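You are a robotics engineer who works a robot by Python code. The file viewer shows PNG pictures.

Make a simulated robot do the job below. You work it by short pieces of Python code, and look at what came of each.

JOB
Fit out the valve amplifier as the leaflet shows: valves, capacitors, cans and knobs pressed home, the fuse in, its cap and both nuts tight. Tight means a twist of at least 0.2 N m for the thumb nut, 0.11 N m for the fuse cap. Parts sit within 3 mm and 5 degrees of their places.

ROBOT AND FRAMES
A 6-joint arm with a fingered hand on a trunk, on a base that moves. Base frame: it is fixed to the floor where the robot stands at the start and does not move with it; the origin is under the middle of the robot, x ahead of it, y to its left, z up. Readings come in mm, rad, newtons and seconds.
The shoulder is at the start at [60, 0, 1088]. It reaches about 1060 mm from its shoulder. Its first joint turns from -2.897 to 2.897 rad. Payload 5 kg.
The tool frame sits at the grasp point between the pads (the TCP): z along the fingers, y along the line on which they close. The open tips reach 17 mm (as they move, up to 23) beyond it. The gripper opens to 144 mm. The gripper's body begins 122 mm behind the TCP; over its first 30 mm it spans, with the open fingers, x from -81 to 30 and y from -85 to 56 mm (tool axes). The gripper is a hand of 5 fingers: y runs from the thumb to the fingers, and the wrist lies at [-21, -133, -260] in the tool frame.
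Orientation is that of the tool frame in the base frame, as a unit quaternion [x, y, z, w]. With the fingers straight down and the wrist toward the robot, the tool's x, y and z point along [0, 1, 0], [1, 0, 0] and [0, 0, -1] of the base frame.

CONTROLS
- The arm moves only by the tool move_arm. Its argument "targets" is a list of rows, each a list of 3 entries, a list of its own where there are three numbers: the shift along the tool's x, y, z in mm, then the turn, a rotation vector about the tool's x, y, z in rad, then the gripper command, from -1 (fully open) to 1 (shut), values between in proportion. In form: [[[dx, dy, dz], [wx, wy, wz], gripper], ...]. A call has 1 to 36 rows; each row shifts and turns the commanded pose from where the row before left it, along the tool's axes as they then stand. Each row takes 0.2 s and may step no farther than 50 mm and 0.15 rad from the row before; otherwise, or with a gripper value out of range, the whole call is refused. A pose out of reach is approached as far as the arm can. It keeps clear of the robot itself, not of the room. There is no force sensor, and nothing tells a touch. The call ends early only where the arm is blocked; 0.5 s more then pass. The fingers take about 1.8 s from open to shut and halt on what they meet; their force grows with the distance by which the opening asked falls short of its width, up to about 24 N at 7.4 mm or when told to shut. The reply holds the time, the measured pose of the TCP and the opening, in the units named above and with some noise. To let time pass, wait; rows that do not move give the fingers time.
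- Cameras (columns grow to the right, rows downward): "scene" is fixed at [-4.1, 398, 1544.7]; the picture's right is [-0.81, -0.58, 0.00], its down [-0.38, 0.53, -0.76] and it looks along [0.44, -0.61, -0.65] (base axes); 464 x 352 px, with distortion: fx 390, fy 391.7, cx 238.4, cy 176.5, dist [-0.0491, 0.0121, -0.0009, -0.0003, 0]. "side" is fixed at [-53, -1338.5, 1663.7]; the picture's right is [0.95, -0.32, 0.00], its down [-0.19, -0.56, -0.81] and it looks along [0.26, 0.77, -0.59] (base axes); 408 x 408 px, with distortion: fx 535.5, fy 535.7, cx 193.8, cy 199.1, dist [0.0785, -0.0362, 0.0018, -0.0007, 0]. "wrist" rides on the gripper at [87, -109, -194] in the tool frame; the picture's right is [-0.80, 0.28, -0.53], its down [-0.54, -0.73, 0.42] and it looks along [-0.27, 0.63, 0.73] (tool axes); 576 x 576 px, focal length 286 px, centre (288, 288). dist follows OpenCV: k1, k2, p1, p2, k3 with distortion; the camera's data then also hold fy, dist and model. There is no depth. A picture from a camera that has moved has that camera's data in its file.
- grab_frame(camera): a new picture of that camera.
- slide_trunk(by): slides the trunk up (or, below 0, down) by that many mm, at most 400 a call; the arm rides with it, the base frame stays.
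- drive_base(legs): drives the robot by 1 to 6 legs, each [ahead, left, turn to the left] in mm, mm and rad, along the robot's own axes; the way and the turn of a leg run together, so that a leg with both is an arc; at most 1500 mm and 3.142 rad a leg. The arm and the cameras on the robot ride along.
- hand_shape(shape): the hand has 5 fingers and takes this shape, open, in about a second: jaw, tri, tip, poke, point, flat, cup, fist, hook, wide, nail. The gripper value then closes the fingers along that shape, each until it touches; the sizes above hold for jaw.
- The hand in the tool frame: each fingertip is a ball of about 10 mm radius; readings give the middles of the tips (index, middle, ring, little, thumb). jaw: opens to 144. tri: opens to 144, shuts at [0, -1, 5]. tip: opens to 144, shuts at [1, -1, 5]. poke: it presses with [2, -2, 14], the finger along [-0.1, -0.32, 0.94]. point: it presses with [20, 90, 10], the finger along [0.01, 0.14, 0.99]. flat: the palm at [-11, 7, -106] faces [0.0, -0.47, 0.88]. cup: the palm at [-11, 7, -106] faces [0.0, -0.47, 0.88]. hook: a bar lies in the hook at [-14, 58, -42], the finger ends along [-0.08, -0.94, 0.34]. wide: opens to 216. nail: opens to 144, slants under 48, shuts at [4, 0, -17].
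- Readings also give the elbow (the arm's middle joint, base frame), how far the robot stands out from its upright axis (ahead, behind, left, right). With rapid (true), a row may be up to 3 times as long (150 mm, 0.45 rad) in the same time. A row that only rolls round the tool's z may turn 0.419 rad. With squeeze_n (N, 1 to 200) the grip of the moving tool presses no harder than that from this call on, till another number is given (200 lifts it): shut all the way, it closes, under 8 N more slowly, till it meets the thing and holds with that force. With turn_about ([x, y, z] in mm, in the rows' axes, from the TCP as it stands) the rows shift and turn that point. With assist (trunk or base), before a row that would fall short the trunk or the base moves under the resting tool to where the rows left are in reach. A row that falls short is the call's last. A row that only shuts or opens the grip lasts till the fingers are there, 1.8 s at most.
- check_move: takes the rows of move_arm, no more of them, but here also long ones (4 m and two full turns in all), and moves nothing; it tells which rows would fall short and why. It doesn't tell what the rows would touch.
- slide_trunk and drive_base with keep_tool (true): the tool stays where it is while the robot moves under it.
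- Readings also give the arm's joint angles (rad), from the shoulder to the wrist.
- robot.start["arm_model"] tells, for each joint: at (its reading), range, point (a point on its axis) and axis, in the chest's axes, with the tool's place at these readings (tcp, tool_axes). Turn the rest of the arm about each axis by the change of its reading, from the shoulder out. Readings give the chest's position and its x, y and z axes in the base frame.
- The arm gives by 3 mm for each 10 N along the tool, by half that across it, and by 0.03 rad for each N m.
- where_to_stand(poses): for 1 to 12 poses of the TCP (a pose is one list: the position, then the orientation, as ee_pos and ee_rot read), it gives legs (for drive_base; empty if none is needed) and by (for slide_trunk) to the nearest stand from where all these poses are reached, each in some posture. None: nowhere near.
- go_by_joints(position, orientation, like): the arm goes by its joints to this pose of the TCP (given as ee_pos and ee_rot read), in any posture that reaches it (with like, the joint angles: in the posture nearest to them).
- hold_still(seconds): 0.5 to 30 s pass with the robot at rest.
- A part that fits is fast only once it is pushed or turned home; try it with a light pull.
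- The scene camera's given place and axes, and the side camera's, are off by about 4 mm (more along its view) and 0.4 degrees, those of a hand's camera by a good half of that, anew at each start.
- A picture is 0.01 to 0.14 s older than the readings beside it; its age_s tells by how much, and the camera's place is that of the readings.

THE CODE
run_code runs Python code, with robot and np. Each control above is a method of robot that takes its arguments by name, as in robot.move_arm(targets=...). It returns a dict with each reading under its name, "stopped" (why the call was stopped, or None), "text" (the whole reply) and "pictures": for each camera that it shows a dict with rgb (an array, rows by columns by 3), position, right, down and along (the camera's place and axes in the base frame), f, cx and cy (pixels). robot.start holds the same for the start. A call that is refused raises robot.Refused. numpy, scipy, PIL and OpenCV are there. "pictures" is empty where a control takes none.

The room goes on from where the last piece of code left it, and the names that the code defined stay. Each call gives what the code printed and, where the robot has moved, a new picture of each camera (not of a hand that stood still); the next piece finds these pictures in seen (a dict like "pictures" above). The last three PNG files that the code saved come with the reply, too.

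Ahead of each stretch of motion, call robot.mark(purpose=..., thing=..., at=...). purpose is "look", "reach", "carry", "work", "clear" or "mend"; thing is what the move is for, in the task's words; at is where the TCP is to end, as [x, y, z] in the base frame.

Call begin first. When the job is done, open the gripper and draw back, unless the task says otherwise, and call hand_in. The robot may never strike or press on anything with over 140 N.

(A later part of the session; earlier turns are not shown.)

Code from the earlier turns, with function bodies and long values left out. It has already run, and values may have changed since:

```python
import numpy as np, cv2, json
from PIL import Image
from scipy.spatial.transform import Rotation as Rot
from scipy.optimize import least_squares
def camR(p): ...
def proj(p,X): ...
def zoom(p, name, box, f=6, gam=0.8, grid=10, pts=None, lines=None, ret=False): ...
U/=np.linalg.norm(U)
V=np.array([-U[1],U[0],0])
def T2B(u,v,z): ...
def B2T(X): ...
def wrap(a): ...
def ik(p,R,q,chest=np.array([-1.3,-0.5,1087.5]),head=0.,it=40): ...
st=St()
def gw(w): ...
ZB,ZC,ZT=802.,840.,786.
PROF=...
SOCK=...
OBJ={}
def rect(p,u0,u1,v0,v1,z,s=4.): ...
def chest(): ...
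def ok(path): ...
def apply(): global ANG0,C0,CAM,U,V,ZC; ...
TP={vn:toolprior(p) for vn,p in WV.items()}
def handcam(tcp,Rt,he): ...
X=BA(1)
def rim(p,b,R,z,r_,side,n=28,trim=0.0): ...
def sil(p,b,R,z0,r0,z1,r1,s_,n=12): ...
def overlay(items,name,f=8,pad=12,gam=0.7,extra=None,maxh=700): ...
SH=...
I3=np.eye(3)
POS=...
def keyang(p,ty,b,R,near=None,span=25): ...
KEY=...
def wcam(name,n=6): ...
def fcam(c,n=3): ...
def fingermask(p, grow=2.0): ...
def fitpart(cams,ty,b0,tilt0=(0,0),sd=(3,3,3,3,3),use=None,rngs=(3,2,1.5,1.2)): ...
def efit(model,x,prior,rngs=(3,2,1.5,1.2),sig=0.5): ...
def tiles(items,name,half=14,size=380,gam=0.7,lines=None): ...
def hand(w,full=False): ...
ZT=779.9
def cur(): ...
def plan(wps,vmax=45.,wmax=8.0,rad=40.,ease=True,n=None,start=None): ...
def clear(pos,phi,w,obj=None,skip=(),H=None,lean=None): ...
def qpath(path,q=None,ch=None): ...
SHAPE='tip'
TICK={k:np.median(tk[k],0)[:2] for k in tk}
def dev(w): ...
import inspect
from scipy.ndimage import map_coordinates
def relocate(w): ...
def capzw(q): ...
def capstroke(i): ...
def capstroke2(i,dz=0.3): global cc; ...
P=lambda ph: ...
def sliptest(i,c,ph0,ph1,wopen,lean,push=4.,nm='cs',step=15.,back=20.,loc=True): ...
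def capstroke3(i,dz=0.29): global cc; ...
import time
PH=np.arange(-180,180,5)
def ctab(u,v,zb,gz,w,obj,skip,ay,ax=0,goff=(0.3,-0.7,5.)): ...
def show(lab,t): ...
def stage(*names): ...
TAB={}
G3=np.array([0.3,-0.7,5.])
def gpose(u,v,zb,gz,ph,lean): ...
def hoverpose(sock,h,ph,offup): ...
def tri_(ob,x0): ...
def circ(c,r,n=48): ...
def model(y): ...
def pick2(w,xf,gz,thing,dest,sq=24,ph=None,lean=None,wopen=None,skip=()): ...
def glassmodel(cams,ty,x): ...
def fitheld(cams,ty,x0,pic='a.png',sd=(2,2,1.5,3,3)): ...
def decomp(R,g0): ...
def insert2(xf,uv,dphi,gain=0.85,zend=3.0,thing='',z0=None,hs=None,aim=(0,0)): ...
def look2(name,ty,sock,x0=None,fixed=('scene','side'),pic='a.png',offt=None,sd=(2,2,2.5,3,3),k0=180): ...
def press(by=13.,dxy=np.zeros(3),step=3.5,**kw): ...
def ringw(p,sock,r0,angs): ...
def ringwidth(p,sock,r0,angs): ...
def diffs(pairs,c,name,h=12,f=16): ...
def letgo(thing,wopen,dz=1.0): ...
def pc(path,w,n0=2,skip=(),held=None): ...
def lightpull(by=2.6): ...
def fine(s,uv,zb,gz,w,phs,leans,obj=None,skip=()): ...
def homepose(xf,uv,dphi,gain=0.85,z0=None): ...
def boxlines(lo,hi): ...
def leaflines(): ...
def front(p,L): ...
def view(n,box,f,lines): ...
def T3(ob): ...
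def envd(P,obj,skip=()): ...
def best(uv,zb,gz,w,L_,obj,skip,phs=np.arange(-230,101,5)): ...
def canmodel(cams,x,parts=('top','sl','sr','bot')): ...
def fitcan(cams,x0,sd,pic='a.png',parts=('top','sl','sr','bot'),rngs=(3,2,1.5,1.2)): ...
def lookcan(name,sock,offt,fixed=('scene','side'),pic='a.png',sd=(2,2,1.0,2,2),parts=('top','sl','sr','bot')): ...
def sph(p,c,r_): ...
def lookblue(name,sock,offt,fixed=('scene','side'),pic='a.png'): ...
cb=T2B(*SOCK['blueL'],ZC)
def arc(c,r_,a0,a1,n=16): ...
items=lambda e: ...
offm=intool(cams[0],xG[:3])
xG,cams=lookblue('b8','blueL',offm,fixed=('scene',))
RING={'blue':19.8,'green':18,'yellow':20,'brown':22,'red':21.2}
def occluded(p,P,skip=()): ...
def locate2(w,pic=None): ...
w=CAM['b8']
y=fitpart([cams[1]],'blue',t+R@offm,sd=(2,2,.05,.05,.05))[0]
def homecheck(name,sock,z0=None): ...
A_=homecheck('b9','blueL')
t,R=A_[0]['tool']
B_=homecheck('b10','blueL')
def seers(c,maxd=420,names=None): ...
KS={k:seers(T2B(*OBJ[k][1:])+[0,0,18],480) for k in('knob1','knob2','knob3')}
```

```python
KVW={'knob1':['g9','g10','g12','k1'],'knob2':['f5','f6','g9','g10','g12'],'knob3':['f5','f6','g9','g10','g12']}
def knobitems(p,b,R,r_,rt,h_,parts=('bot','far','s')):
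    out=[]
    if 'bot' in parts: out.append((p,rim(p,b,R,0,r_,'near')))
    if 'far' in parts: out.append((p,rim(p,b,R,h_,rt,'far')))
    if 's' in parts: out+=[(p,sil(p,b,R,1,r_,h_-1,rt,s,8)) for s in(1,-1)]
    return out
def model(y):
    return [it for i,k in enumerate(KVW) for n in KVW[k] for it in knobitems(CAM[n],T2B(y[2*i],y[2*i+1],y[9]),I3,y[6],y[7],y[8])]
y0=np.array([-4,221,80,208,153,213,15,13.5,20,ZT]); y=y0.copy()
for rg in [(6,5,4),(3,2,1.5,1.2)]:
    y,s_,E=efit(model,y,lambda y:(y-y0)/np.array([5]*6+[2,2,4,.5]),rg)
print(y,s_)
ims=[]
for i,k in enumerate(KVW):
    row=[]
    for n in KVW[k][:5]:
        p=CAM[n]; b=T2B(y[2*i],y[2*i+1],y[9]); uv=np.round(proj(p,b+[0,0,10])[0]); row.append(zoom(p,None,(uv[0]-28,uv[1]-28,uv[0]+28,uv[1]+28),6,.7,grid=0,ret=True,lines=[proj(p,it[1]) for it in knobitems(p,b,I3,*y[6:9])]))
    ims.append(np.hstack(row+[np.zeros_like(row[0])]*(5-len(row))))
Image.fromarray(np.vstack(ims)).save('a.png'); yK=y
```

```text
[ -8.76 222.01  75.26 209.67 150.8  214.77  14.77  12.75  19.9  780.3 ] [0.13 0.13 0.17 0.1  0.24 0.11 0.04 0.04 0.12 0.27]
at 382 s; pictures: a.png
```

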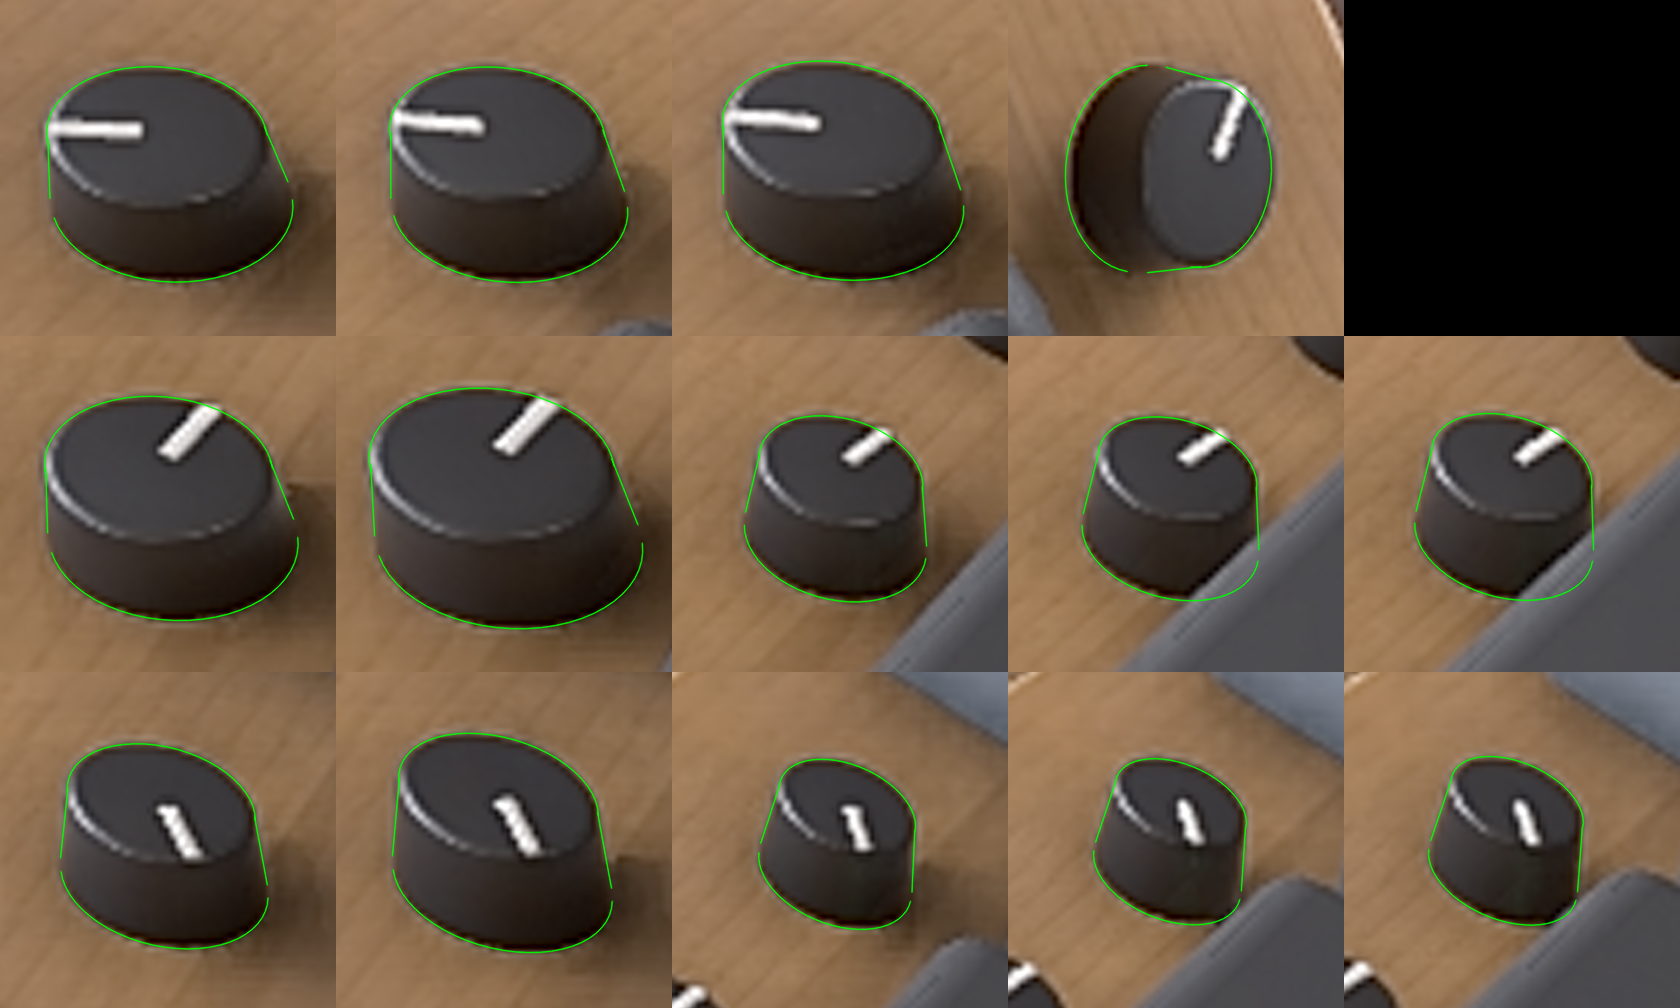

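```python
SH['knob']={'r':14.77,'rt':12.75,'h':20.2}; PROF['knob']=[(0,10,14.8),(10,20.2,13.8)]
for i,k in enumerate(KVW): POS[k]=(yK[2*i],yK[2*i+1],ZT); OBJ[k]=['knob',*POS[k]]
def pointer(p,b,R=I3,h=20.5,ret=False):
    s=np.arange(-13,13.01,0.2); uu,vv=np.meshgrid(s,s); P=b+(uu.reshape(-1,1)*U+vv.reshape(-1,1)*V+[0,0,h])@R.T; uv=proj(p,P)
    im=map_coordinates(((p['rgb'].astype(float)/255)**2.2).mean(2),[uv[:,1],uv[:,0]],order=1).reshape(uu.shape); rr=np.hypot(uu,vv)
    bg=np.median(im[rr<9]); wv=np.clip(im-bg-0.15*(im[rr<9].max()-bg),0,None); m=wv*(rr<9); k0=np.arctan2(-(m*uu).sum(),(m*vv).sum())
    a=-uu*np.sin(k0)+vv*np.cos(k0); c_=-uu*np.cos(k0)-vv*np.sin(k0); cs=[]
    for a0 in np.arange(3.5,10,0.5): m=wv*(abs(a-a0)<0.3)*(abs(c_)<3); cs.append((a0,(m*c_).sum()/m.sum()))
    cs=np.array(cs); sl=np.polyfit(cs[:,0],cs[:,1],1)
    return wrap(np.degrees(k0+np.arctan2(cs[:,1].mean(),cs[:,0].mean()))),wrap(np.degrees(k0+np.arctan(sl[0])))
for k in KVW:
    print(k,[np.round(pointer(CAM[n],fitpart([CAM[n]],'knob',T2B(*POS[k]),sd=(1,1,.05,.05,.05))[0][:3]),1).tolist() for n in KVW[k]])
for s,ob in [('shaftM',{'k5':(186.3,516.5),'b5':(24.5,487.5)}),('shaftR',{'b5':(178.5,447.5)}),('shaftL',{'cs28':(373.7,421.3)})]:
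    for n,uv in ob.items():
        o=least_squares(lambda z:proj(CAM[n],T2B(SOCK[s][0],SOCK[s][1]+0.5,ZC+z[0]))[0]-uv,[15.]); print(s,n,o.x,o.fun)
print({k:SOCK[k] for k in SOCK if k[:5]=='shaft'},TICK)
```

```text
knob1 [[27.6, 36.5], [26.9, 36.9], [26.5, 32.6], [28.9, 34.0]]
knob2 [[-89.4, -94.6], [-89.6, -95.6], [-88.6, -95.2], [-88.9, -94.7], [-88.0, -93.7]]
knob3 [[131.6, 132.9], [132.1, 131.8], [132.2, 133.6], [131.1, 132.9], [132.5, 131.3]]
shaftM k5 [15.57] [ 0.45 -0.97]
shaftM b5 [18.27] [-0.4  -1.34]
shaftR b5 [17.31] [-0.21 -1.01]
shaftL cs28 [18.72] [-0.   -0.01]
{'shaftL': (-80, -53), 'shaftM': (0, -53), 'shaftR': (80, -53)} {'tL': array([-79.95, -34.38]), 'tM': array([  0.02, -34.41]), 'tR': array([ 79.98, -34.43])}
at 382 s; pictures: none, as the robot has not moved
```

```python
BK={(k,n):fitpart([CAM[n]],'knob',T2B(*POS[k]),sd=(1,1,.05,.05,.05))[0][:3] for k in KVW for n in KVW[k]}
for h in(20.5,21,21.5,22):
    print(h,[(k,np.round(np.mean([pointer(CAM[n],BK[k,n],h=h) for n in KVW[k] if n!='k1'],0),1).tolist()) for k in KVW],np.round(pointer(CAM['k1'],BK['knob1','k1'],h=h),1))
ims=[cv2.resize(rect(CAM[n],*(B2T(BK[k,n])[0]+np.array([-16,16])),*(B2T(BK[k,n])[1]+np.array([-16,16])),ZT+21.2,10),(320,320)) for k,n in[('knob1','g9'),('knob1','k1'),('knob2','f6'),('knob2','g9'),('knob3','f6')]]
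for im in ims: cv2.drawMarker(im,(160,160),(255,0,0),cv2.MARKER_CROSS,14,1); cv2.circle(im,(160,160),127,(0,255,0),1)
Image.fromarray(np.clip(np.hstack(ims),0,255).astype(np.uint8)).save('a.png')
```

```text
20.5 [('knob1', [27.0, 35.3]), ('knob2', [-88.9, -94.8]), ('knob3', [131.9, 132.5])] [28.9 34. ]
21 [('knob1', [30.1, 35.4]), ('knob2', [-90.9, -94.8]), ('knob3', [130.4, 132.6])] [31.3 33.9]
21.5 [('knob1', [33.1, 35.4]), ('knob2', [-92.9, -95.1]), ('knob3', [128.9, 132.8])] [33.7 33.7]
22 [('knob1', [36.2, 35.5]), ('knob2', [-94.9, -95.4]), ('knob3', [127.4, 132.7])] [36.1 33.5]
at 382 s; pictures: a.png
```

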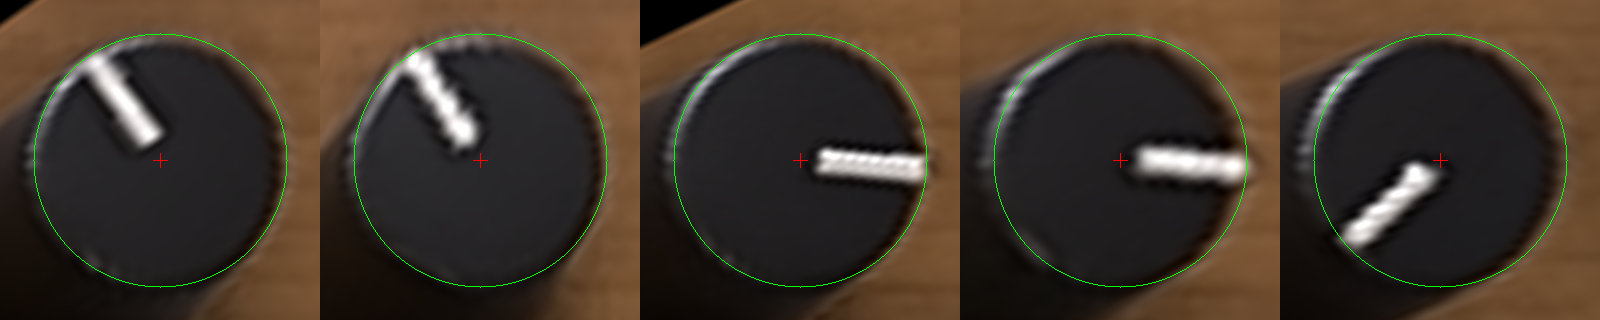

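```python
KEY.update(knob1=34.5,knob2=-94.5,knob3=131.); PROF['knob']=[(0,10,14.8),(10,22,13.8)]; PROF['shaft']=[(0,4,7),(4,18.5,3)]
print(' '*14,' '.join('%3d'%(p//10) for p in PH[::2]))
oS=dict(OBJ)
for s in('shaftL','shaftM','shaftR'): oS[s]=['knob',*SOCK[s],ZC+4]
for ay in(-12,-6,0,8,16):
    for k in KVW: TAB[k,ay]=ctab(*POS[k],21.5,36,OBJ,(k,'table'),ay); show('%s %d'%(k,ay),TAB[k,ay])
    for s in('shaftL','shaftM','shaftR'): TAB[s,ay]=ctab(*SOCK[s],ZC+4,21.5,32,oS,(s,'chassis'),ay); show('%s %d'%(s,ay),TAB[s,ay])
    print()
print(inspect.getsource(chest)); print(st.r['text']); print([ (j['range']) for j in robot.start['arm_model']['joints']] if 'joints' in robot.start['arm_model'] else robot.start['arm_model'].keys())
```

```text
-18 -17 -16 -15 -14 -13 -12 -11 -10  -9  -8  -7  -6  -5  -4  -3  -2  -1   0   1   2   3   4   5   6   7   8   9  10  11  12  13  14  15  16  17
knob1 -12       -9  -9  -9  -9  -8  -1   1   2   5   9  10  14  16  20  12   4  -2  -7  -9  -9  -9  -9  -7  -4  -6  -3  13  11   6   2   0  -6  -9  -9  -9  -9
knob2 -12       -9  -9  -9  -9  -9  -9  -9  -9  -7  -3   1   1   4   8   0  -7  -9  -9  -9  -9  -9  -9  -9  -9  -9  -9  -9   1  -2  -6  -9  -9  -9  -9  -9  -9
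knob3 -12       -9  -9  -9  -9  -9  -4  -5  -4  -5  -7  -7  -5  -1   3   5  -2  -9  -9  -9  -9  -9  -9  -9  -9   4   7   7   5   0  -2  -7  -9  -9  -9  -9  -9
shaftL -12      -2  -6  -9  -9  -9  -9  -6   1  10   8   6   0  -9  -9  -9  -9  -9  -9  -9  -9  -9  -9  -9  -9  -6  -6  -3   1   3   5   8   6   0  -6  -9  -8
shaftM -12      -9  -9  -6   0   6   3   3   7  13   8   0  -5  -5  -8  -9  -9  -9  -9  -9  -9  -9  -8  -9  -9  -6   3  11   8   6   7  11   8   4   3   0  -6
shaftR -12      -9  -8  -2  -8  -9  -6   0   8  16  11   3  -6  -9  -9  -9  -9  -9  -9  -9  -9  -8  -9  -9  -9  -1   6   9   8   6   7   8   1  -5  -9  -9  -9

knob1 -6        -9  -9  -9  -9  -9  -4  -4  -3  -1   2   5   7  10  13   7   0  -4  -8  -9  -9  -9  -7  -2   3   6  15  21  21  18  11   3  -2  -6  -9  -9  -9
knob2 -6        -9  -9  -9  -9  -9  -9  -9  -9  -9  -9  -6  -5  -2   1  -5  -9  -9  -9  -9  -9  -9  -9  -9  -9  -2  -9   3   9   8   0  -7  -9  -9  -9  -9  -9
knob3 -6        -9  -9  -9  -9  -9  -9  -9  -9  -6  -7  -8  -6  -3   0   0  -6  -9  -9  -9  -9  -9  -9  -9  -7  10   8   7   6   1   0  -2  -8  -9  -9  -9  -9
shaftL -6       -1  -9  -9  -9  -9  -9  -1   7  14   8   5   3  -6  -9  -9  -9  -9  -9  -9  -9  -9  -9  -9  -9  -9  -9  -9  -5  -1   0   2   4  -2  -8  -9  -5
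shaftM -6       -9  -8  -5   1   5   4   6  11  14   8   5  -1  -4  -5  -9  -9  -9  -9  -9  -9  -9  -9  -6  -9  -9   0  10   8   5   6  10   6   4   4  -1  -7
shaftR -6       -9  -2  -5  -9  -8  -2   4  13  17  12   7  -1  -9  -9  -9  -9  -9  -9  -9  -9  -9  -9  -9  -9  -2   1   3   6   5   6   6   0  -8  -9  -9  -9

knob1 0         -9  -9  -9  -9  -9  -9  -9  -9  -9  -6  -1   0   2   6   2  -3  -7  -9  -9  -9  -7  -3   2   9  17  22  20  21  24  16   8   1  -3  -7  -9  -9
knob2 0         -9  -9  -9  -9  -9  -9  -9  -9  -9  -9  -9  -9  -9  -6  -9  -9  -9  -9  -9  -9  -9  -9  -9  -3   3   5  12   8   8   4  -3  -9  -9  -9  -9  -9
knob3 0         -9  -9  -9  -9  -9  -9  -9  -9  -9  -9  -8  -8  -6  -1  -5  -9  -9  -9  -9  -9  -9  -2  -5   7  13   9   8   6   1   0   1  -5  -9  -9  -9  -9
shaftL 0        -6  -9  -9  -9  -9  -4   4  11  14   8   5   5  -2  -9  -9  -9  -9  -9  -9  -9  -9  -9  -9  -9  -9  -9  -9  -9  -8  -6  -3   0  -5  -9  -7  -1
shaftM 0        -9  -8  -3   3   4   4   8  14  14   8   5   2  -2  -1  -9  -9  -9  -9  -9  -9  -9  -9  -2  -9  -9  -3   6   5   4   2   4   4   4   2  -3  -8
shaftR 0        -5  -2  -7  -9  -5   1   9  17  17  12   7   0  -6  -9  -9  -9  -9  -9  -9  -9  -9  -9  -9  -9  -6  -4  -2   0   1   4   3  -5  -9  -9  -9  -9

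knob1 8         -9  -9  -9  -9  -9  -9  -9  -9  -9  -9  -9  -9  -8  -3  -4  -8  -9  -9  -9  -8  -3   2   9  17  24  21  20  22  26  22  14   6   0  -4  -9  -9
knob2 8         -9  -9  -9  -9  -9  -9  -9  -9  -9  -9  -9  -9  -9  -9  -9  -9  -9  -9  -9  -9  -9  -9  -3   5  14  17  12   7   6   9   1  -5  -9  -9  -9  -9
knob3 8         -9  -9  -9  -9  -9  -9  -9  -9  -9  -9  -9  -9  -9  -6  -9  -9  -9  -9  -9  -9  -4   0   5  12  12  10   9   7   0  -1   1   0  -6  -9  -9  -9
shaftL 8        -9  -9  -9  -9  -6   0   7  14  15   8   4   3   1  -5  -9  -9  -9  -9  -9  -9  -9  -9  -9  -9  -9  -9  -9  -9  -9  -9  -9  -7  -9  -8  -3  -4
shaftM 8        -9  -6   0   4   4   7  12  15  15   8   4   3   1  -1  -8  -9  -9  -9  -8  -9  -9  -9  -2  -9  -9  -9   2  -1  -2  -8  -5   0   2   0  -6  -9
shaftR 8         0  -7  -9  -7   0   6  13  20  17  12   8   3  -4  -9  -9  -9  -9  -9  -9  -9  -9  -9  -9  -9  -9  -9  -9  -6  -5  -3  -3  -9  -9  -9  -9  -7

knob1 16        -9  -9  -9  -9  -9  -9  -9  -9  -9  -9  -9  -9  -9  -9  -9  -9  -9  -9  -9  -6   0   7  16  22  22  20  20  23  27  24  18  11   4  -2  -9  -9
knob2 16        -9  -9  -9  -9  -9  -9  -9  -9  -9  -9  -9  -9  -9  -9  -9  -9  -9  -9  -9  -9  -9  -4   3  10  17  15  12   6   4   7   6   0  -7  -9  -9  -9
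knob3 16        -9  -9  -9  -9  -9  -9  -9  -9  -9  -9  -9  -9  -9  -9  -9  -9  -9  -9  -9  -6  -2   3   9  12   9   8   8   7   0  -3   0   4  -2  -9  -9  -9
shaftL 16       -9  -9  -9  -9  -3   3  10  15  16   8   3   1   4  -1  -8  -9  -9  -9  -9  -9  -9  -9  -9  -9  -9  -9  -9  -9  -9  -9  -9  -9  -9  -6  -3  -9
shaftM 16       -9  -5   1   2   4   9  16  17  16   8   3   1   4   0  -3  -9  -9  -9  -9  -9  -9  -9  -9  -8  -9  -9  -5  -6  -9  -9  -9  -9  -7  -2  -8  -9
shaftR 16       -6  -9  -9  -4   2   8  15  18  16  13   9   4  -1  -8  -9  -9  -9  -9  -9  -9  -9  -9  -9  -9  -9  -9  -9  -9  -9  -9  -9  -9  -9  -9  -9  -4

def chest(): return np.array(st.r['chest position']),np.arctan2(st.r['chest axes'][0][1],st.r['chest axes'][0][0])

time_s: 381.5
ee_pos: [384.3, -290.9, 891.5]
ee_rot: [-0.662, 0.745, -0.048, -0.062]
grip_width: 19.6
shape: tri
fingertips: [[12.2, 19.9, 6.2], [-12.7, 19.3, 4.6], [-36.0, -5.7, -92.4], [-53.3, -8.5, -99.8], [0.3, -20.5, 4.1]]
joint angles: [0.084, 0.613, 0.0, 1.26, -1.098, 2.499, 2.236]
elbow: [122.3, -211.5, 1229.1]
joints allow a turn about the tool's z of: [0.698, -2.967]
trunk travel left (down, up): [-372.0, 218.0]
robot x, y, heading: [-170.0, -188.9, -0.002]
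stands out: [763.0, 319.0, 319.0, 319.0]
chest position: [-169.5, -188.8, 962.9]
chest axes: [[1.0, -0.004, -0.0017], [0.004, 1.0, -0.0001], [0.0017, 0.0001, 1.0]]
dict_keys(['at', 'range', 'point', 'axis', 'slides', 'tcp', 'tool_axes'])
at 382 s; pictures: none, as the robot has not moved
```

```python
def scan(k,turn,socks,leans,objS,wp=35,ws=31,gz=21.5,shape='tri'):
    global SHAPE
    sv=SHAPE; SHAPE=shape; Hp,Hs=hand(wp),hand(ws); SHAPE=sv; res=[]
    for L_ in leans:
        phs=np.arange(-180,180,4.); cp=[clear(gpose(*POS[k],gz,ph,L_),ph,wp,OBJ,(k,'table'),Hp,L_) for ph in phs]
        for ph,c_ in zip(phs,cp):
            if c_[0]<1: continue
            for s in socks:
                c2=clear(gpose(*SOCK[s],ZC+4,gz,ph+turn,L_),ph+turn,ws,objS,(s,'chassis'),Hs,L_); res.append((min(c_[0],c2[0]),L_,ph,s,wrap(ph+turn),c_,c2))
    res.sort(key=lambda r:-r[0]); return res
t0=time.time(); leans=[(a,b) for a in(-6,-3,0,3,6) for b in(-12,-6,0,6,12)]
res=scan('knob2',94.5,['shaftL','shaftM','shaftR'],leans,OBJ)
for r_ in res[:16]: print(r_)
print(time.time()-t0)
```

```text
(7.1, (6, 6), np.float64(48.0), 'shaftM', np.float64(142.5), (7.1, 'trafo'), (7.2, 'cap'))
(6.3, (6, 12), np.float64(112.0), 'shaftM', np.float64(-153.5), (6.3, 'knob1'), (6.5, 'cap'))
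(6.1, (3, 12), np.float64(116.0), 'shaftM', np.float64(-149.5), (6.8, 'chassis'), (6.1, 'greenL'))
(5.6, (3, 12), np.float64(112.0), 'shaftM', np.float64(-153.5), (8.1, 'knob1'), (5.6, 'cap'))
(5.4, (6, 12), np.float64(116.0), 'shaftM', np.float64(-149.5), (5.4, 'chassis'), (8.8, 'greenL'))
(4.8, (6, 6), np.float64(52.0), 'shaftM', np.float64(146.5), (10.0, 'trafo'), (4.8, 'cap'))
(4.4, (6, 0), np.float64(56.0), 'shaftM', np.float64(150.5), (6.4, 'trafo'), (4.4, 'cap'))
(4.4, (6, 6), np.float64(112.0), 'shaftM', np.float64(-153.5), (4.4, 'chassis'), (4.9, 'cap'))
(4.3, (3, 6), np.float64(48.0), 'shaftM', np.float64(142.5), (4.3, 'trafo'), (6.5, 'cap'))
(4.3, (6, 6), np.float64(44.0), 'shaftM', np.float64(138.5), (4.3, 'trafo'), (6.2, 'greenL'))
(3.9, (0, 12), np.float64(112.0), 'shaftM', np.float64(-153.5), (9.8, 'knob1'), (3.9, 'greenL'))
(3.9, (3, 6), np.float64(52.0), 'shaftM', np.float64(146.5), (7.4, 'trafo'), (3.9, 'cap'))
(3.9, (6, 12), np.float64(108.0), 'shaftM', np.float64(-157.5), (3.9, 'knob1'), (4.1, 'cap'))
(3.8, (0, 6), np.float64(116.0), 'shaftM', np.float64(-149.5), (3.8, 'chassis'), (5.3, 'greenL'))
(3.8, (3, 6), np.float64(112.0), 'shaftM', np.float64(-153.5), (6.0, 'chassis'), (3.8, 'cap'))
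(3.7, (6, 0), np.float64(52.0), 'shaftM', np.float64(146.5), (3.7, 'trafo'), (6.8, 'cap'))
10.834945440292358
at 382 s; pictures: none, as the robot has not moved
```

```python
leans=[(a,b) for a in(-3,0,3) for b in(-10,-6,0,6,10)]
for k,turn,s in [('knob1',-34.5,'shaftL'),('knob3',-131,'shaftR')]:
    res=scan(k,turn,[s],leans,OBJ); print(k)
    for r_ in res[:6]: print('  ',r_)
    for r_ in [r_ for r_ in res if r_[1][0]==0][:4]: print('  ax0',r_)
L_=(6,6); print([clear(gpose(*SOCK['shaftM'],ZC+4,21.5,ph,L_),ph,31,oS,('shaftM','chassis'),None,L_) for ph in(138,140,142.5,145)])
def reachq(seq):
    """joint angles along a chain of (pos,phi,lean)"""
    path=[];s_=cur()
    for pos,ph,L_ in seq:
        pp=plan([(pos,ph,0,None,L_)],start=s_); path+=pp; s_=pp[-1]
        q=qpath(path); print(np.round(B2T(pos)),ph,np.round(q[-1],2),'ok' if ok(path) else 'NO')
print(robot.start['arm_model']['range'])
```

```text
knob1
   (18.1, (3, -10), np.float64(-56.0), 'shaftL', np.float64(-90.5), (18.1, 'trafo'), (18.6, 'greenL'))
   (16.4, (3, -10), np.float64(-52.0), 'shaftL', np.float64(-86.5), (19.9, 'trafo'), (16.4, 'greenL'))
   (16.1, (0, -10), np.float64(-52.0), 'shaftL', np.float64(-86.5), (17.5, 'trafo'), (16.1, 'greenL'))
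   (16.0, (0, -10), np.float64(-56.0), 'shaftL', np.float64(-90.5), (16.0, 'trafo'), (18.8, 'greenL'))
   (15.9, (3, -10), np.float64(-60.0), 'shaftL', np.float64(-94.5), (16.6, 'trafo'), (15.9, 'canL'))
   (15.8, (3, -6), np.float64(-52.0), 'shaftL', np.float64(-86.5), (15.8, 'trafo'), (16.8, 'greenL'))
  ax0 (16.1, (0, -10), np.float64(-52.0), 'shaftL', np.float64(-86.5), (17.5, 'trafo'), (16.1, 'greenL'))
  ax0 (16.0, (0, -10), np.float64(-56.0), 'shaftL', np.float64(-90.5), (16.0, 'trafo'), (18.8, 'greenL'))
  ax0 (14.6, (0, -10), np.float64(-60.0), 'shaftL', np.float64(-94.5), (14.6, 'trafo'), (16.8, 'canL'))
  ax0 (13.5, (0, -10), np.float64(-64.0), 'shaftL', np.float64(-98.5), (13.5, 'trafo'), (13.7, 'canL'))
knob3
   (11.2, (3, 10), np.float64(44.0), 'shaftR', np.float64(-87.0), (11.2, 'chassis'), (11.7, 'canR'))
   (10.0, (-3, 10), np.float64(48.0), 'shaftR', np.float64(-83.0), (11.0, 'chassis'), (10.0, 'canR'))
   (10.0, (0, 10), np.float64(48.0), 'shaftR', np.float64(-83.0), (12.3, 'chassis'), (10.0, 'canR'))
   (10.0, (3, 10), np.float64(48.0), 'shaftR', np.float64(-83.0), (13.7, 'chassis'), (10.0, 'canR'))
   (9.9, (0, 6), np.float64(48.0), 'shaftR', np.float64(-83.0), (10.0, 'chassis'), (9.9, 'canR'))
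   (9.9, (3, 6), np.float64(48.0), 'shaftR', np.float64(-83.0), (11.8, 'chassis'), (9.9, 'canR'))
  ax0 (10.0, (0, 10), np.float64(48.0), 'shaftR', np.float64(-83.0), (12.3, 'chassis'), (10.0, 'canR'))
  ax0 (9.9, (0, 6), np.float64(48.0), 'shaftR', np.float64(-83.0), (10.0, 'chassis'), (9.9, 'canR'))
  ax0 (9.5, (0, 10), np.float64(44.0), 'shaftR', np.float64(-87.0), (9.5, 'chassis'), (11.7, 'canR'))
  ax0 (8.3, (0, 10), np.float64(52.0), 'shaftR', np.float64(-79.0), (14.9, 'tray'), (8.3, 'canR'))
[(5.9, 'greenL'), (6.8, 'greenL'), (7.2, 'cap'), (5.7, 'cap')]
[[-2.86234, 2.86234], [-1.46608, 2.05949], [0.0, 0.0], [0.03491, 2.56563], [-2.86234, 2.86234], [-2.86234, 2.86234], [-3.00197, 3.00197]]
at 382 s; pictures: none, as the robot has not moved
```

```python
import inspect
from PIL import Image
S_=fcam('scene'); D_=fcam('side')
Image.fromarray(np.clip(S_['rgb'],0,255).astype(np.uint8)).resize((1392,1056),Image.BICUBIC).save('a.png')
print(SOCK)
import dis
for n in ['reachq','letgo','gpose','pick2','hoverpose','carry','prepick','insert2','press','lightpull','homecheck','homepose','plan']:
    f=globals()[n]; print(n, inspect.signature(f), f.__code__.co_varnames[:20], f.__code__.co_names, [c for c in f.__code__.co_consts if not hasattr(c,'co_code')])
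```

```text
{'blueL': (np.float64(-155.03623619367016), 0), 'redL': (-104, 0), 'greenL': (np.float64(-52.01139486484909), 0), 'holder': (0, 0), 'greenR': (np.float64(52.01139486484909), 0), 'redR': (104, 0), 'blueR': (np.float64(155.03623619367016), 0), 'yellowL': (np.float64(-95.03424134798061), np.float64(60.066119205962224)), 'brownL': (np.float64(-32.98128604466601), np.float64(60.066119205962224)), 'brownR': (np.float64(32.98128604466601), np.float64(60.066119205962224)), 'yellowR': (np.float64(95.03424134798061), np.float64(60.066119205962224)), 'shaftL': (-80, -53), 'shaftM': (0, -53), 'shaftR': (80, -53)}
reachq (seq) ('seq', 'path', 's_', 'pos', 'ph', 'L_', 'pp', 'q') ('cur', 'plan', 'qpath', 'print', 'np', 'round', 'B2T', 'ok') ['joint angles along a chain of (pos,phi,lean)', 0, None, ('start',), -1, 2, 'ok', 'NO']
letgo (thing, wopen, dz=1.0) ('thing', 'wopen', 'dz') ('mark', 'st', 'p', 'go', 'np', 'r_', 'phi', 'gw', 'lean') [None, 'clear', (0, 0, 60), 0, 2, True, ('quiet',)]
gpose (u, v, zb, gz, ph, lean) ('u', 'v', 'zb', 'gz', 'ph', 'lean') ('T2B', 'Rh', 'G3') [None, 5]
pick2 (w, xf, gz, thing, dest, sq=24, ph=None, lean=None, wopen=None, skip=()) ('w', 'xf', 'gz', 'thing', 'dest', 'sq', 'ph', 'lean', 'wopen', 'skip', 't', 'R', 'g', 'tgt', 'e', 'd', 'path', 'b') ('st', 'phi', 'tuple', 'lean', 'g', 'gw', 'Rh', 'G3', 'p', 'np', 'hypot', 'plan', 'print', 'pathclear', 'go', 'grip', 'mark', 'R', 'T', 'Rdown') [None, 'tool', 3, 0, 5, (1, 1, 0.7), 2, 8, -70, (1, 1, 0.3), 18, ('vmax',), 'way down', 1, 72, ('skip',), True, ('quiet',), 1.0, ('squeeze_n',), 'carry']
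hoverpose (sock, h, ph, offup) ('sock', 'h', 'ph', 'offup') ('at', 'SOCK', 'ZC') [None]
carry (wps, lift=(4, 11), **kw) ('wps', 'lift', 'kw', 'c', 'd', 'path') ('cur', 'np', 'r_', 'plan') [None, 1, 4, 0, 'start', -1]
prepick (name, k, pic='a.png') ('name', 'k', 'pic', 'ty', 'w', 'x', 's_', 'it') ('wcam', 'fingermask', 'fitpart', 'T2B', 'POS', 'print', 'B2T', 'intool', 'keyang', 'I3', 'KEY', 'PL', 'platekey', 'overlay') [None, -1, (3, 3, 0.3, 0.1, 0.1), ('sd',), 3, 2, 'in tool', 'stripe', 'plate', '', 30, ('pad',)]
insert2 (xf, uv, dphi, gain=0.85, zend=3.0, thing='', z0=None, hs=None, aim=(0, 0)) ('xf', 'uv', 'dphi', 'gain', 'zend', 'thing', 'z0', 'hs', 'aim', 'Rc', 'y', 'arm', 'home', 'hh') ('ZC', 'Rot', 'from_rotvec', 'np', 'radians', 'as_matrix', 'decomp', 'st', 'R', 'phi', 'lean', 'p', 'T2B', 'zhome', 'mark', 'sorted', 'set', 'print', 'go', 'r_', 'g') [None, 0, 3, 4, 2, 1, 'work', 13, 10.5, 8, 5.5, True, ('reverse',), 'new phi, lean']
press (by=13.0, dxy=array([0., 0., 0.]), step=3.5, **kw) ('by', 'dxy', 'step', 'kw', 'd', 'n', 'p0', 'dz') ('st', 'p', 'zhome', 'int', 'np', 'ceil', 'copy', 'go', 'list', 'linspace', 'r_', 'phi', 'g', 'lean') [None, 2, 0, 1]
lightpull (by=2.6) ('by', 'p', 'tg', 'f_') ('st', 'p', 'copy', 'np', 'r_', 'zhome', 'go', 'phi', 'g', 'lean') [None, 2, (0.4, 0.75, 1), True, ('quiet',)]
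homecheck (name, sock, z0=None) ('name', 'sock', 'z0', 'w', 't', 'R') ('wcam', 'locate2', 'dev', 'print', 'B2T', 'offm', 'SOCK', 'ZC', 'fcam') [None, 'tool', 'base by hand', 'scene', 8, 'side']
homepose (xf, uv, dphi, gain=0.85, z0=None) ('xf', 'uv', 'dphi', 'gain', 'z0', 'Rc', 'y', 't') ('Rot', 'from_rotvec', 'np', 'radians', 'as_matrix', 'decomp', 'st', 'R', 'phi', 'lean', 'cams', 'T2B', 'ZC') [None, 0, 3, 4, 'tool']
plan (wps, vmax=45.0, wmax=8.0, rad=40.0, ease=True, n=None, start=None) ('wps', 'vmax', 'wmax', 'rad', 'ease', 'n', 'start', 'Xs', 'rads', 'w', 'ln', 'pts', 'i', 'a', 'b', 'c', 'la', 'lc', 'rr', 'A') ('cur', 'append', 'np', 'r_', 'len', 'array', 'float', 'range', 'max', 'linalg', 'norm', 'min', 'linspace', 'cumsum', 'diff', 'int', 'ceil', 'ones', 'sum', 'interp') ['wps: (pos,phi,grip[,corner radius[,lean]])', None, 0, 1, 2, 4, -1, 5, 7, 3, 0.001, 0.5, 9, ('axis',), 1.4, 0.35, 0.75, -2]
at 382 s; pictures: a.png
```

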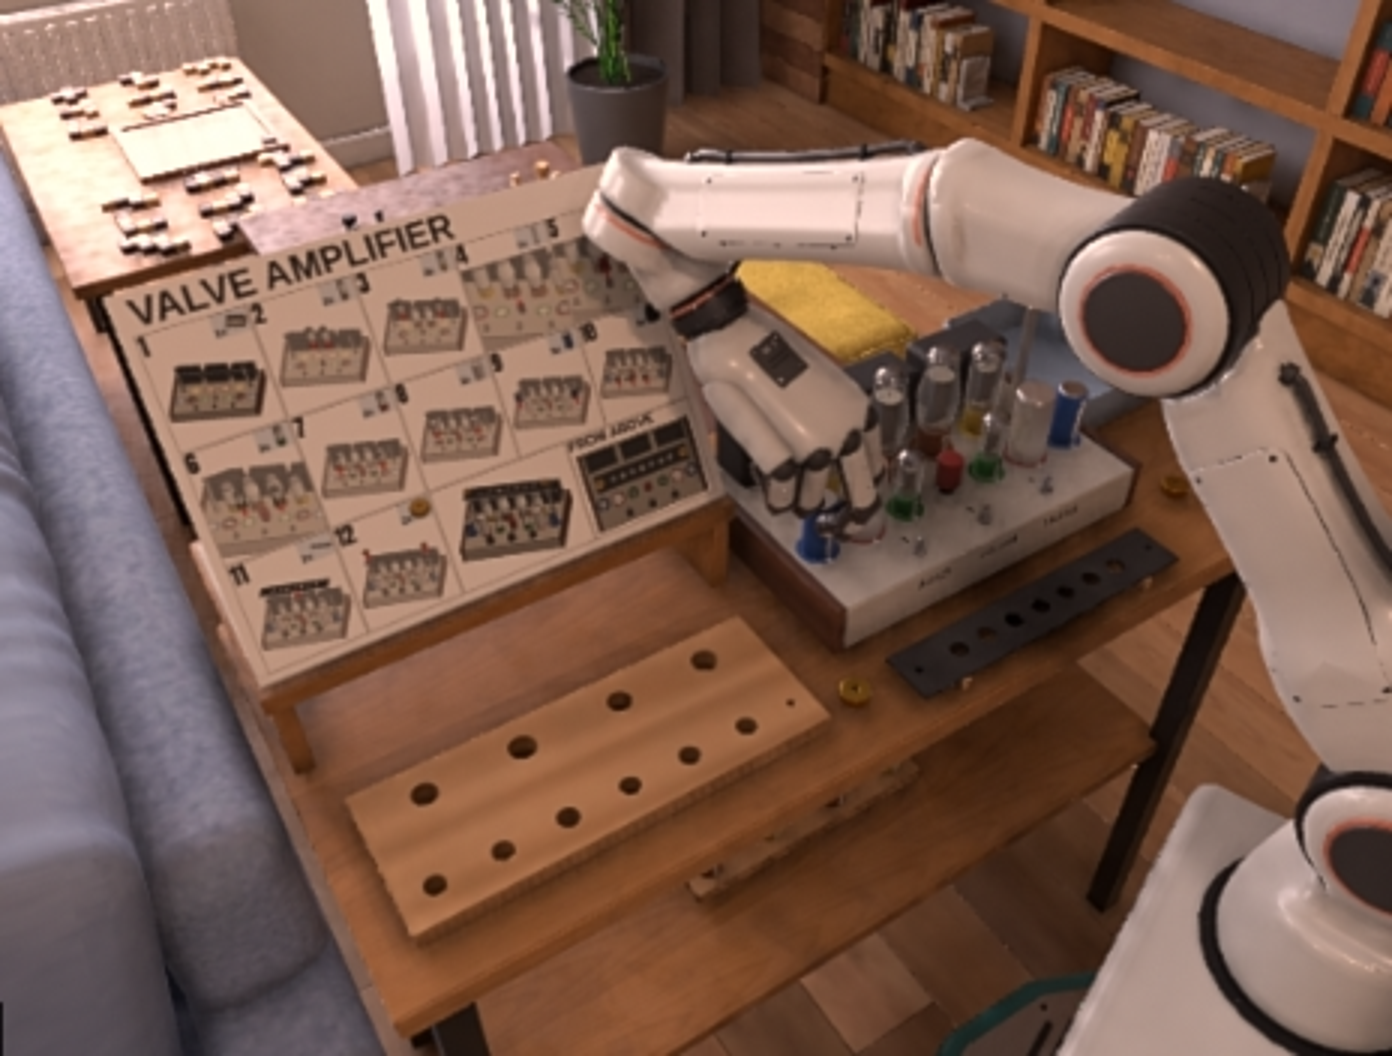

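```python
up=np.array([0,0,1.])
def kp(k,ph,L): return gpose(POS[k][0],POS[k][1],ZT,21.5,ph,L)
def sp(s,ph,L): return gpose(SOCK[s][0],SOCK[s][1],ZC+4,21.5,ph,L)
def hi(p,z=1040): q=p.copy(); q[2]=z; return q
print(B2T(st.p), G3)
seq=[(hi(st.p),st.phi,st.lean)]
for k,pp,Lp,s,ps,Ls in [('knob1',-54,(0,-8),'shaftL',-88.5,(0,-8)),('knob3',47,(0,6),'shaftR',-84,(0,6)),('knob2',48,(6,6),'shaftM',-217.5,(6,6))]:
    seq+= [(hi(kp(k,pp,Lp)),pp,Lp),(kp(k,pp,Lp),pp,Lp),(hi(kp(k,pp,Lp)),pp,Lp),(hi(sp(s,ps,Ls)),ps,Ls),(sp(s,ps,Ls),ps,Ls),(hi(sp(s,ps,Ls)),ps,Ls)]
reachq(seq)
```

```text
gertips at the last pose, as now bent (base frame): [[550.0, -529.0, 1033.0], [526.0, -534.0, 1037.0], [511.0, -513.0, 1137.0], [495.0, -515.0, 1147.0], [528.0, -492.0, 1036.0]]
[  -8.  223. 1040.] -54 [ 0.29  0.68  0.    0.77 -3.22  4.55 -1.63] NO
CHECK: would fall short: row 3, 4, 5, 6, 7, 8, 9, 10 (row 3: joint 5 at its end (1 is at the shoulder); short by 17.0 mm and 0.0 rad; another posture of the arm reaches the last pose; with assist the robot looks for a place from which the rows are in reach)
fingertips at the last pose, as now bent (base frame): [[308.0, -369.0, 1032.0], [285.0, -359.0, 1037.0], [285.0, -333.0, 1137.0], [270.0, -326.0, 1147.0], [311.0, -326.0, 1036.0]]
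[ -79.  -53. 1040.] -88.5 [ 0.07  0.07  0.    1.62 -2.98  4.13 -0.61] NO
CHECK: would fall short: row 3, 4, 5, 6, 7, 8, 9 (row 3: joint 5 at its end (1 is at the shoulder); short by 49.0 mm and 0.0 rad; another posture of the arm reaches the last pose; with assist the robot looks for a place from which the rows are in reach)
fingertips at the last pose, as now bent (base frame): [[308.0, -368.0, 856.0], [285.0, -359.0, 861.0], [285.0, -332.0, 961.0], [270.0, -325.0, 970.0], [311.0, -326.0, 860.0]]
[-79. -53. 864.] -88.5 [ 0.07  0.19  0.    1.92 -3.23  4.62 -0.63] NO
CHECK: would fall short: row 2, 3, 4, 5, 6, 7, 8 (row 2: joint 5 at its end (1 is at the shoulder); short by 17.0 mm and 0.0 rad; another posture of the arm reaches the last pose; with assist the robot looks for a place from which the rows are in reach)
fingertips at the last pose, as now bent (base frame): [[308.0, -369.0, 1033.0], [285.0, -359.0, 1037.0], [285.0, -333.0, 1137.0], [270.0, -326.0, 1147.0], [311.0, -326.0, 1036.0]]
[ -79.  -53. 1040.] -88.5 [ 0.07  0.07  0.    1.62 -2.98  4.13 -0.61] NO
CHECK: would fall short: row 2, 3, 4, 5, 6, 35, 36 (row 2: joint 5 at its end (1 is at the shoulder); short by 17.0 mm and 0.0 rad; the last pose is in reach with the trunk moved by 150.0 mm; with assist the robot looks for a place from which the rows are in reach)
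fingertips at the last pose, as now bent (base frame): [[482.0, -638.0, 1035.0], [492.0, -661.0, 1033.0], [484.0, -702.0, 1128.0], [489.0, -719.0, 1133.0], [450.0, -667.0, 1036.0]]
[ 151.  216. 1040.] 47 [ 0.86  1.07  0.    0.14 -1.78  4.1  -3.52] NO
CHECK: would fall short: row 2, 3, 4, 5, 6, 32, 33, 34, 35 (row 2: joint 5 at its end (1 is at the shoulder); short by 17.0 mm and 0.0 rad; another posture of the arm reaches the last pose; with assist the robot looks for a place from which the rows are in reach)
fingertips at the last pose, as now bent (base frame): [[482.0, -638.0, 797.0], [492.0, -661.0, 795.0], [484.0, -702.0, 890.0], [490.0, -719.0, 895.0], [451.0, -667.0, 797.0]]
[151. 216. 801.] 47 [ 0.86  1.54  0.   -0.18 -1.8   4.23 -3.63] NO
CHECK: would fall short: row 2, 3, 4, 5, 6, 30, 31, 32, 35, 36 (row 2: joint 5 at its end (1 is at the shoulder); short by 49.0 mm and 0.0 rad; the last pose is in reach with the trunk moved by 150.0 mm; with assist the robot looks for a place from which the rows are in reach)
fingertips at the last pose, as now bent (base frame): [[482.0, -639.0, 1035.0], [492.0, -661.0, 1034.0], [484.0, -702.0, 1129.0], [490.0, -719.0, 1134.0], [451.0, -667.0, 1036.0]]
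[ 151.  216. 1040.] 47 [ 0.86  0.93  0.    0.4  -1.88  4.26 -3.68] NO
CHECK: would fall short: row 2, 3, 4, 5, 25, 26, 27, 29, 30, 31 (row 2: joint 5 at its end (1 is at the shoulder); short by 49.0 mm and 0.0 rad; another posture of the arm reaches the last pose; with assist the robot looks for a place from which the rows are in reach)
fingertips at the last pose, as now bent (base frame): [[251.0, -517.0, 1035.0], [227.0, -510.0, 1034.0], [202.0, -477.0, 1129.0], [186.0, -470.0, 1134.0], [250.0, -474.0, 1036.0]]
[  81.  -54. 1040.] -84 [ 0.4   1.65  0.   -1.48 -2.63  3.05 -1.11] NO
CHECK: would fall short: row 2, 3, 4, 5, 24, 25, 28, 29 (row 2: joint 5 at its end (1 is at the shoulder); short by 49.0 mm and 0.0 rad; another posture of the arm reaches the last pose; with assist the robot looks for a place from which the rows are in reach)
fingertips at the last pose, as now bent (base frame): [[251.0, -517.0, 859.0], [227.0, -509.0, 857.0], [202.0, -477.0, 952.0], [186.0, -470.0, 958.0], [250.0, -474.0, 860.0]]
[ 81. -54. 864.] -84 [ 0.42  2.19  0.   -1.81 -2.43  3.07 -0.86] NO
CHECK: would fall short: row 2, 3, 4, 5, 23, 24, 26, 27, 28 (row 2: joint 5 at its end (1 is at the shoulder); short by 49.0 mm and 0.0 rad; another posture of the arm reaches the last pose; with assist the robot looks for a place from which the rows are in reach)
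fingertips at the last pose, as now bent (base frame): [[251.0, -517.0, 1035.0], [227.0, -510.0, 1034.0], [202.0, -477.0, 1129.0], [186.0, -470.0, 1134.0], [250.0, -475.0, 1036.0]]
[  81.  -54. 1040.] -84 [ 0.4   1.65  0.   -1.48 -2.66  3.07 -1.13] NO
CHECK: would fall short: row 2, 3, 4, 20, 21, 23, 24, 36 (row 2: joint 5 at its end (1 is at the shoulder); short by 71.0 mm and 0.0 rad; the last pose is in reach with the trunk moved by 100.0 mm; with assist the robot looks for a place from which the rows are in reach)
fingertips at the last pose, as now bent (base frame): [[505.0, -566.0, 1033.0], [515.0, -589.0, 1032.0], [516.0, -625.0, 1129.0], [523.0, -642.0, 1134.0], [474.0, -595.0, 1038.0]]
[  75.  211. 1040.] 48 [ 0.74  0.99  0.    0.24 -0.18  2.14 -1.75] NO
CHECK: would fall short: row 2, 3, 4, 19, 20, 22, 23, 34, 35 (row 2: joint 5 at its end (1 is at the shoulder); short by 71.0 mm and 0.0 rad; another posture of the arm reaches the last pose; with assist the robot looks for a place from which the rows are in reach)
fingertips at the last pose, as now bent (base frame): [[505.0, -565.0, 795.0], [515.0, -588.0, 793.0], [516.0, -625.0, 890.0], [523.0, -641.0, 896.0], [474.0, -594.0, 800.0]]
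[ 75. 211. 801.] 48 [ 0.74  0.97  0.    0.84  0.13  1.5  -1.76] NO
CHECK: would fall short: row 2, 3, 4, 18, 19, 21, 22, 33, 34, 36 (row 2: joint 5 at its end (1 is at the shoulder); short by 71.0 mm and 0.0 rad; the last pose is in reach with the trunk moved by 100.0 mm; with assist the robot looks for a place from which the rows are in reach)
fingertips at the last pose, as now bent (base frame): [[505.0, -566.0, 1033.0], [515.0, -589.0, 1032.0], [516.0, -625.0, 1129.0], [523.0, -642.0, 1134.0], [474.0, -595.0, 1038.0]]
[  75.  211. 1040.] 48 [ 0.74  0.94  0.    0.33 -0.15  2.09 -1.73] NO
CHECK: would fall short: row 2, 3, 15, 16, 17, 18, 27, 28, 29, 35, 36 (row 2: joint 5 at its end (1 is at the shoulder); short by 84.0 mm and 0.0 rad; another posture of the arm reaches the last pose; with assist the robot looks for a place from which the rows are in reach)
fingertips at the last pose, as now bent (base frame): [[254.0, -408.0, 1034.0], [276.0, -396.0, 1032.0], [312.0, -392.0, 1129.0], [328.0, -384.0, 1135.0], [285.0, -437.0, 1039.0]]
[  -1.  -53. 1040.] -217.5 [ 0.59  1.15  0.   -0.46 -1.22  3.29  2.34] NO
CHECK: would fall short: row 2, 3, 15, 16, 17, 18, 26, 27, 34, 35 (row 2: joint 5 at its end (1 is at the shoulder); short by 84.0 mm and 0.0 rad; another posture of the arm reaches the last pose; with assist the robot looks for a place from which the rows are in reach)
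fingertips at the last pose, as now bent (base frame): [[254.0, -408.0, 857.0], [276.0, -396.0, 856.0], [312.0, -392.0, 953.0], [328.0, -384.0, 958.0], [286.0, -436.0, 862.0]]
[ -1. -53. 864.] -217.5 [ 0.64  1.69  0.   -1.02 -0.96  3.29  2.56] NO
CHECK: would fall short: row 2, 3, 14, 15, 16, 25, 26, 33, 34 (row 2: joint 5 at its end (1 is at the shoulder); short by 83.0 mm and 0.035 rad; another posture of the arm reaches the last pose; with assist the robot looks for a place from which the rows are in reach)
fingertips at the last pose, as now bent (base frame): [[254.0, -408.0, 1033.0], [276.0, -396.0, 1032.0], [312.0, -392.0, 1129.0], [328.0, -384.0, 1135.0], [285.0, -437.0, 1038.0]]
[  -1.  -53. 1040.] -217.5 [ 0.63  1.18  0.   -0.47 -1.01  3.29  2.52] NO
at 382 s; pictures: scene, wrist, side
```

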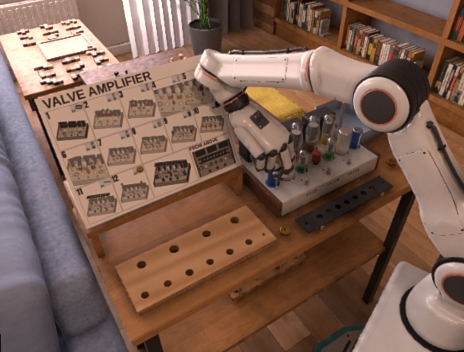

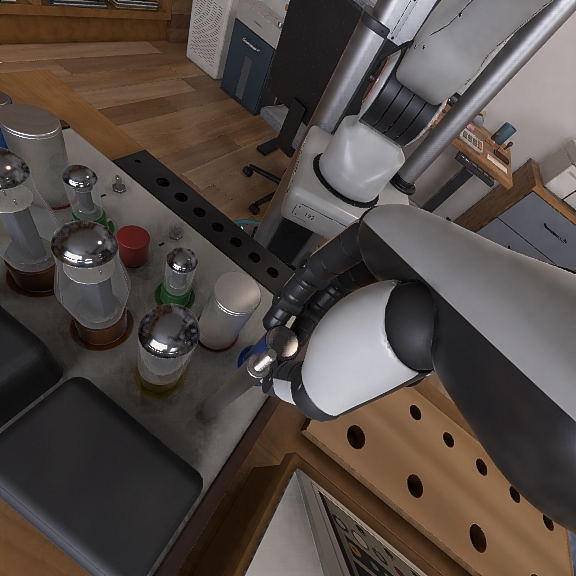

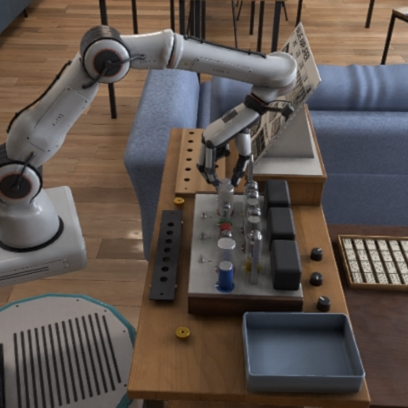

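```python
am=robot.start['arm_model']
print(am)
print(B2T(st.p), G3)
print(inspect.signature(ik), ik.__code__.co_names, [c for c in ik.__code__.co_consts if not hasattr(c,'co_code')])
p0=st.p.copy()
path=plan([(hi(p0,1040),st.phi,gw(34),20,st.lean),(hi(kp('knob1',-54,(0,-8))),-54,gw(35),20,(0,-8))])
Q=qpath(path)
for r,q in zip(path,Q): print(np.round(B2T(r[:3])),np.round(r[3:],1),np.round(q,2))
ok(path)
```

```text
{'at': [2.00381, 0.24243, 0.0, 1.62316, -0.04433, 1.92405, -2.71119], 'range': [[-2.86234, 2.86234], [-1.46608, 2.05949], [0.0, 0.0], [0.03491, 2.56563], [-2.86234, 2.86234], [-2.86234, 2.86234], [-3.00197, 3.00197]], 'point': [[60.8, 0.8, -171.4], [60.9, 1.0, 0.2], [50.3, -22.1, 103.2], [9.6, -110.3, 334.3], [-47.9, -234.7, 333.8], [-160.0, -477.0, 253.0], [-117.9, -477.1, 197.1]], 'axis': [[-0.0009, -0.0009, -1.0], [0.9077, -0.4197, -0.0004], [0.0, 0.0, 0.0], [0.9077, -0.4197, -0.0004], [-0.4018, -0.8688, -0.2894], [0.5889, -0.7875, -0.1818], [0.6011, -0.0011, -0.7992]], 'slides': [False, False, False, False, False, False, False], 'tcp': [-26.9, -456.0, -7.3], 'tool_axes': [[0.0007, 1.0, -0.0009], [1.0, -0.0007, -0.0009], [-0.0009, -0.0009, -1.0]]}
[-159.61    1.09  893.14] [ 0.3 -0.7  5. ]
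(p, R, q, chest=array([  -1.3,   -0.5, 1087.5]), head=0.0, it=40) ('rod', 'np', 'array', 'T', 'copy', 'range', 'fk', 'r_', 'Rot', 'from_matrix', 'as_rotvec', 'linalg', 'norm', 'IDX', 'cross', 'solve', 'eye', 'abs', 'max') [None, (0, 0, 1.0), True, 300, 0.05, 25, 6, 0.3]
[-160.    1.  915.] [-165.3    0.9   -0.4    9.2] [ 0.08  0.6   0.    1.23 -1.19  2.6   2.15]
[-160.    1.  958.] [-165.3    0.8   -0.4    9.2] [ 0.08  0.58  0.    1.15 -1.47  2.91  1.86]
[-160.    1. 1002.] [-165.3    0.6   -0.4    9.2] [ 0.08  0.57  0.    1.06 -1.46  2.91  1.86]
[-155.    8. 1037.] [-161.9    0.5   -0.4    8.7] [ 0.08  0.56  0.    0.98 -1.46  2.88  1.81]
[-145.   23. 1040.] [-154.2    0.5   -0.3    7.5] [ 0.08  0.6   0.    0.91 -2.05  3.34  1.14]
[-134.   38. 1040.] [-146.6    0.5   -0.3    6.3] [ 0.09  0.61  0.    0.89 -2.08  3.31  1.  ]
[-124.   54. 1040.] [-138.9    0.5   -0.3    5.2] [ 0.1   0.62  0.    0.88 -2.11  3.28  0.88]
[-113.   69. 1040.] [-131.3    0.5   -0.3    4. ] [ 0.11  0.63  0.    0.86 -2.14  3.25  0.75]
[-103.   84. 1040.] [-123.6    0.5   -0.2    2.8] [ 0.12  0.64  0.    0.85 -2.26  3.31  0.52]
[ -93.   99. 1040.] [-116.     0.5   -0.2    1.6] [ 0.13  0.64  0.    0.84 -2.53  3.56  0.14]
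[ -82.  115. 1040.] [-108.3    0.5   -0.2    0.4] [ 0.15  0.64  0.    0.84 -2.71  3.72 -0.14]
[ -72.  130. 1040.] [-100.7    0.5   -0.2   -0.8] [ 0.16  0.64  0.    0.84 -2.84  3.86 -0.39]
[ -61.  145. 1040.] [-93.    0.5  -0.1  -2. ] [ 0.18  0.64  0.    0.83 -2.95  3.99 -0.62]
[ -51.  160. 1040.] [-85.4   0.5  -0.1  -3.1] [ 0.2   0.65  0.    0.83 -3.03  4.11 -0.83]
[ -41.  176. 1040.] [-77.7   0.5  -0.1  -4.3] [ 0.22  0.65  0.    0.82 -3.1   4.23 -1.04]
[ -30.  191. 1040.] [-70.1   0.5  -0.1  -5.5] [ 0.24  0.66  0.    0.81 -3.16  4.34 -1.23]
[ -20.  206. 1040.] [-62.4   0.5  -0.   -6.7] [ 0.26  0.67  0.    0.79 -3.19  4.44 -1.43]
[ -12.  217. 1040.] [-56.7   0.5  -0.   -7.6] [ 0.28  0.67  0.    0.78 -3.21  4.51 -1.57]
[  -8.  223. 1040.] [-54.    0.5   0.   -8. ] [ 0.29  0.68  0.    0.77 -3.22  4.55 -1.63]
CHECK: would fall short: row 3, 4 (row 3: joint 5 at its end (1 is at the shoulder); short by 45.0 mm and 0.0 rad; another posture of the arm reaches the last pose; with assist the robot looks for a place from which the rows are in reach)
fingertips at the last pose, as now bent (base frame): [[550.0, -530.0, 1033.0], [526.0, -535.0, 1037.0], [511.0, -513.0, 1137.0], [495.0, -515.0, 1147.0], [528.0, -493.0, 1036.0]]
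at 382 s; pictures: scene, wrist, side
```

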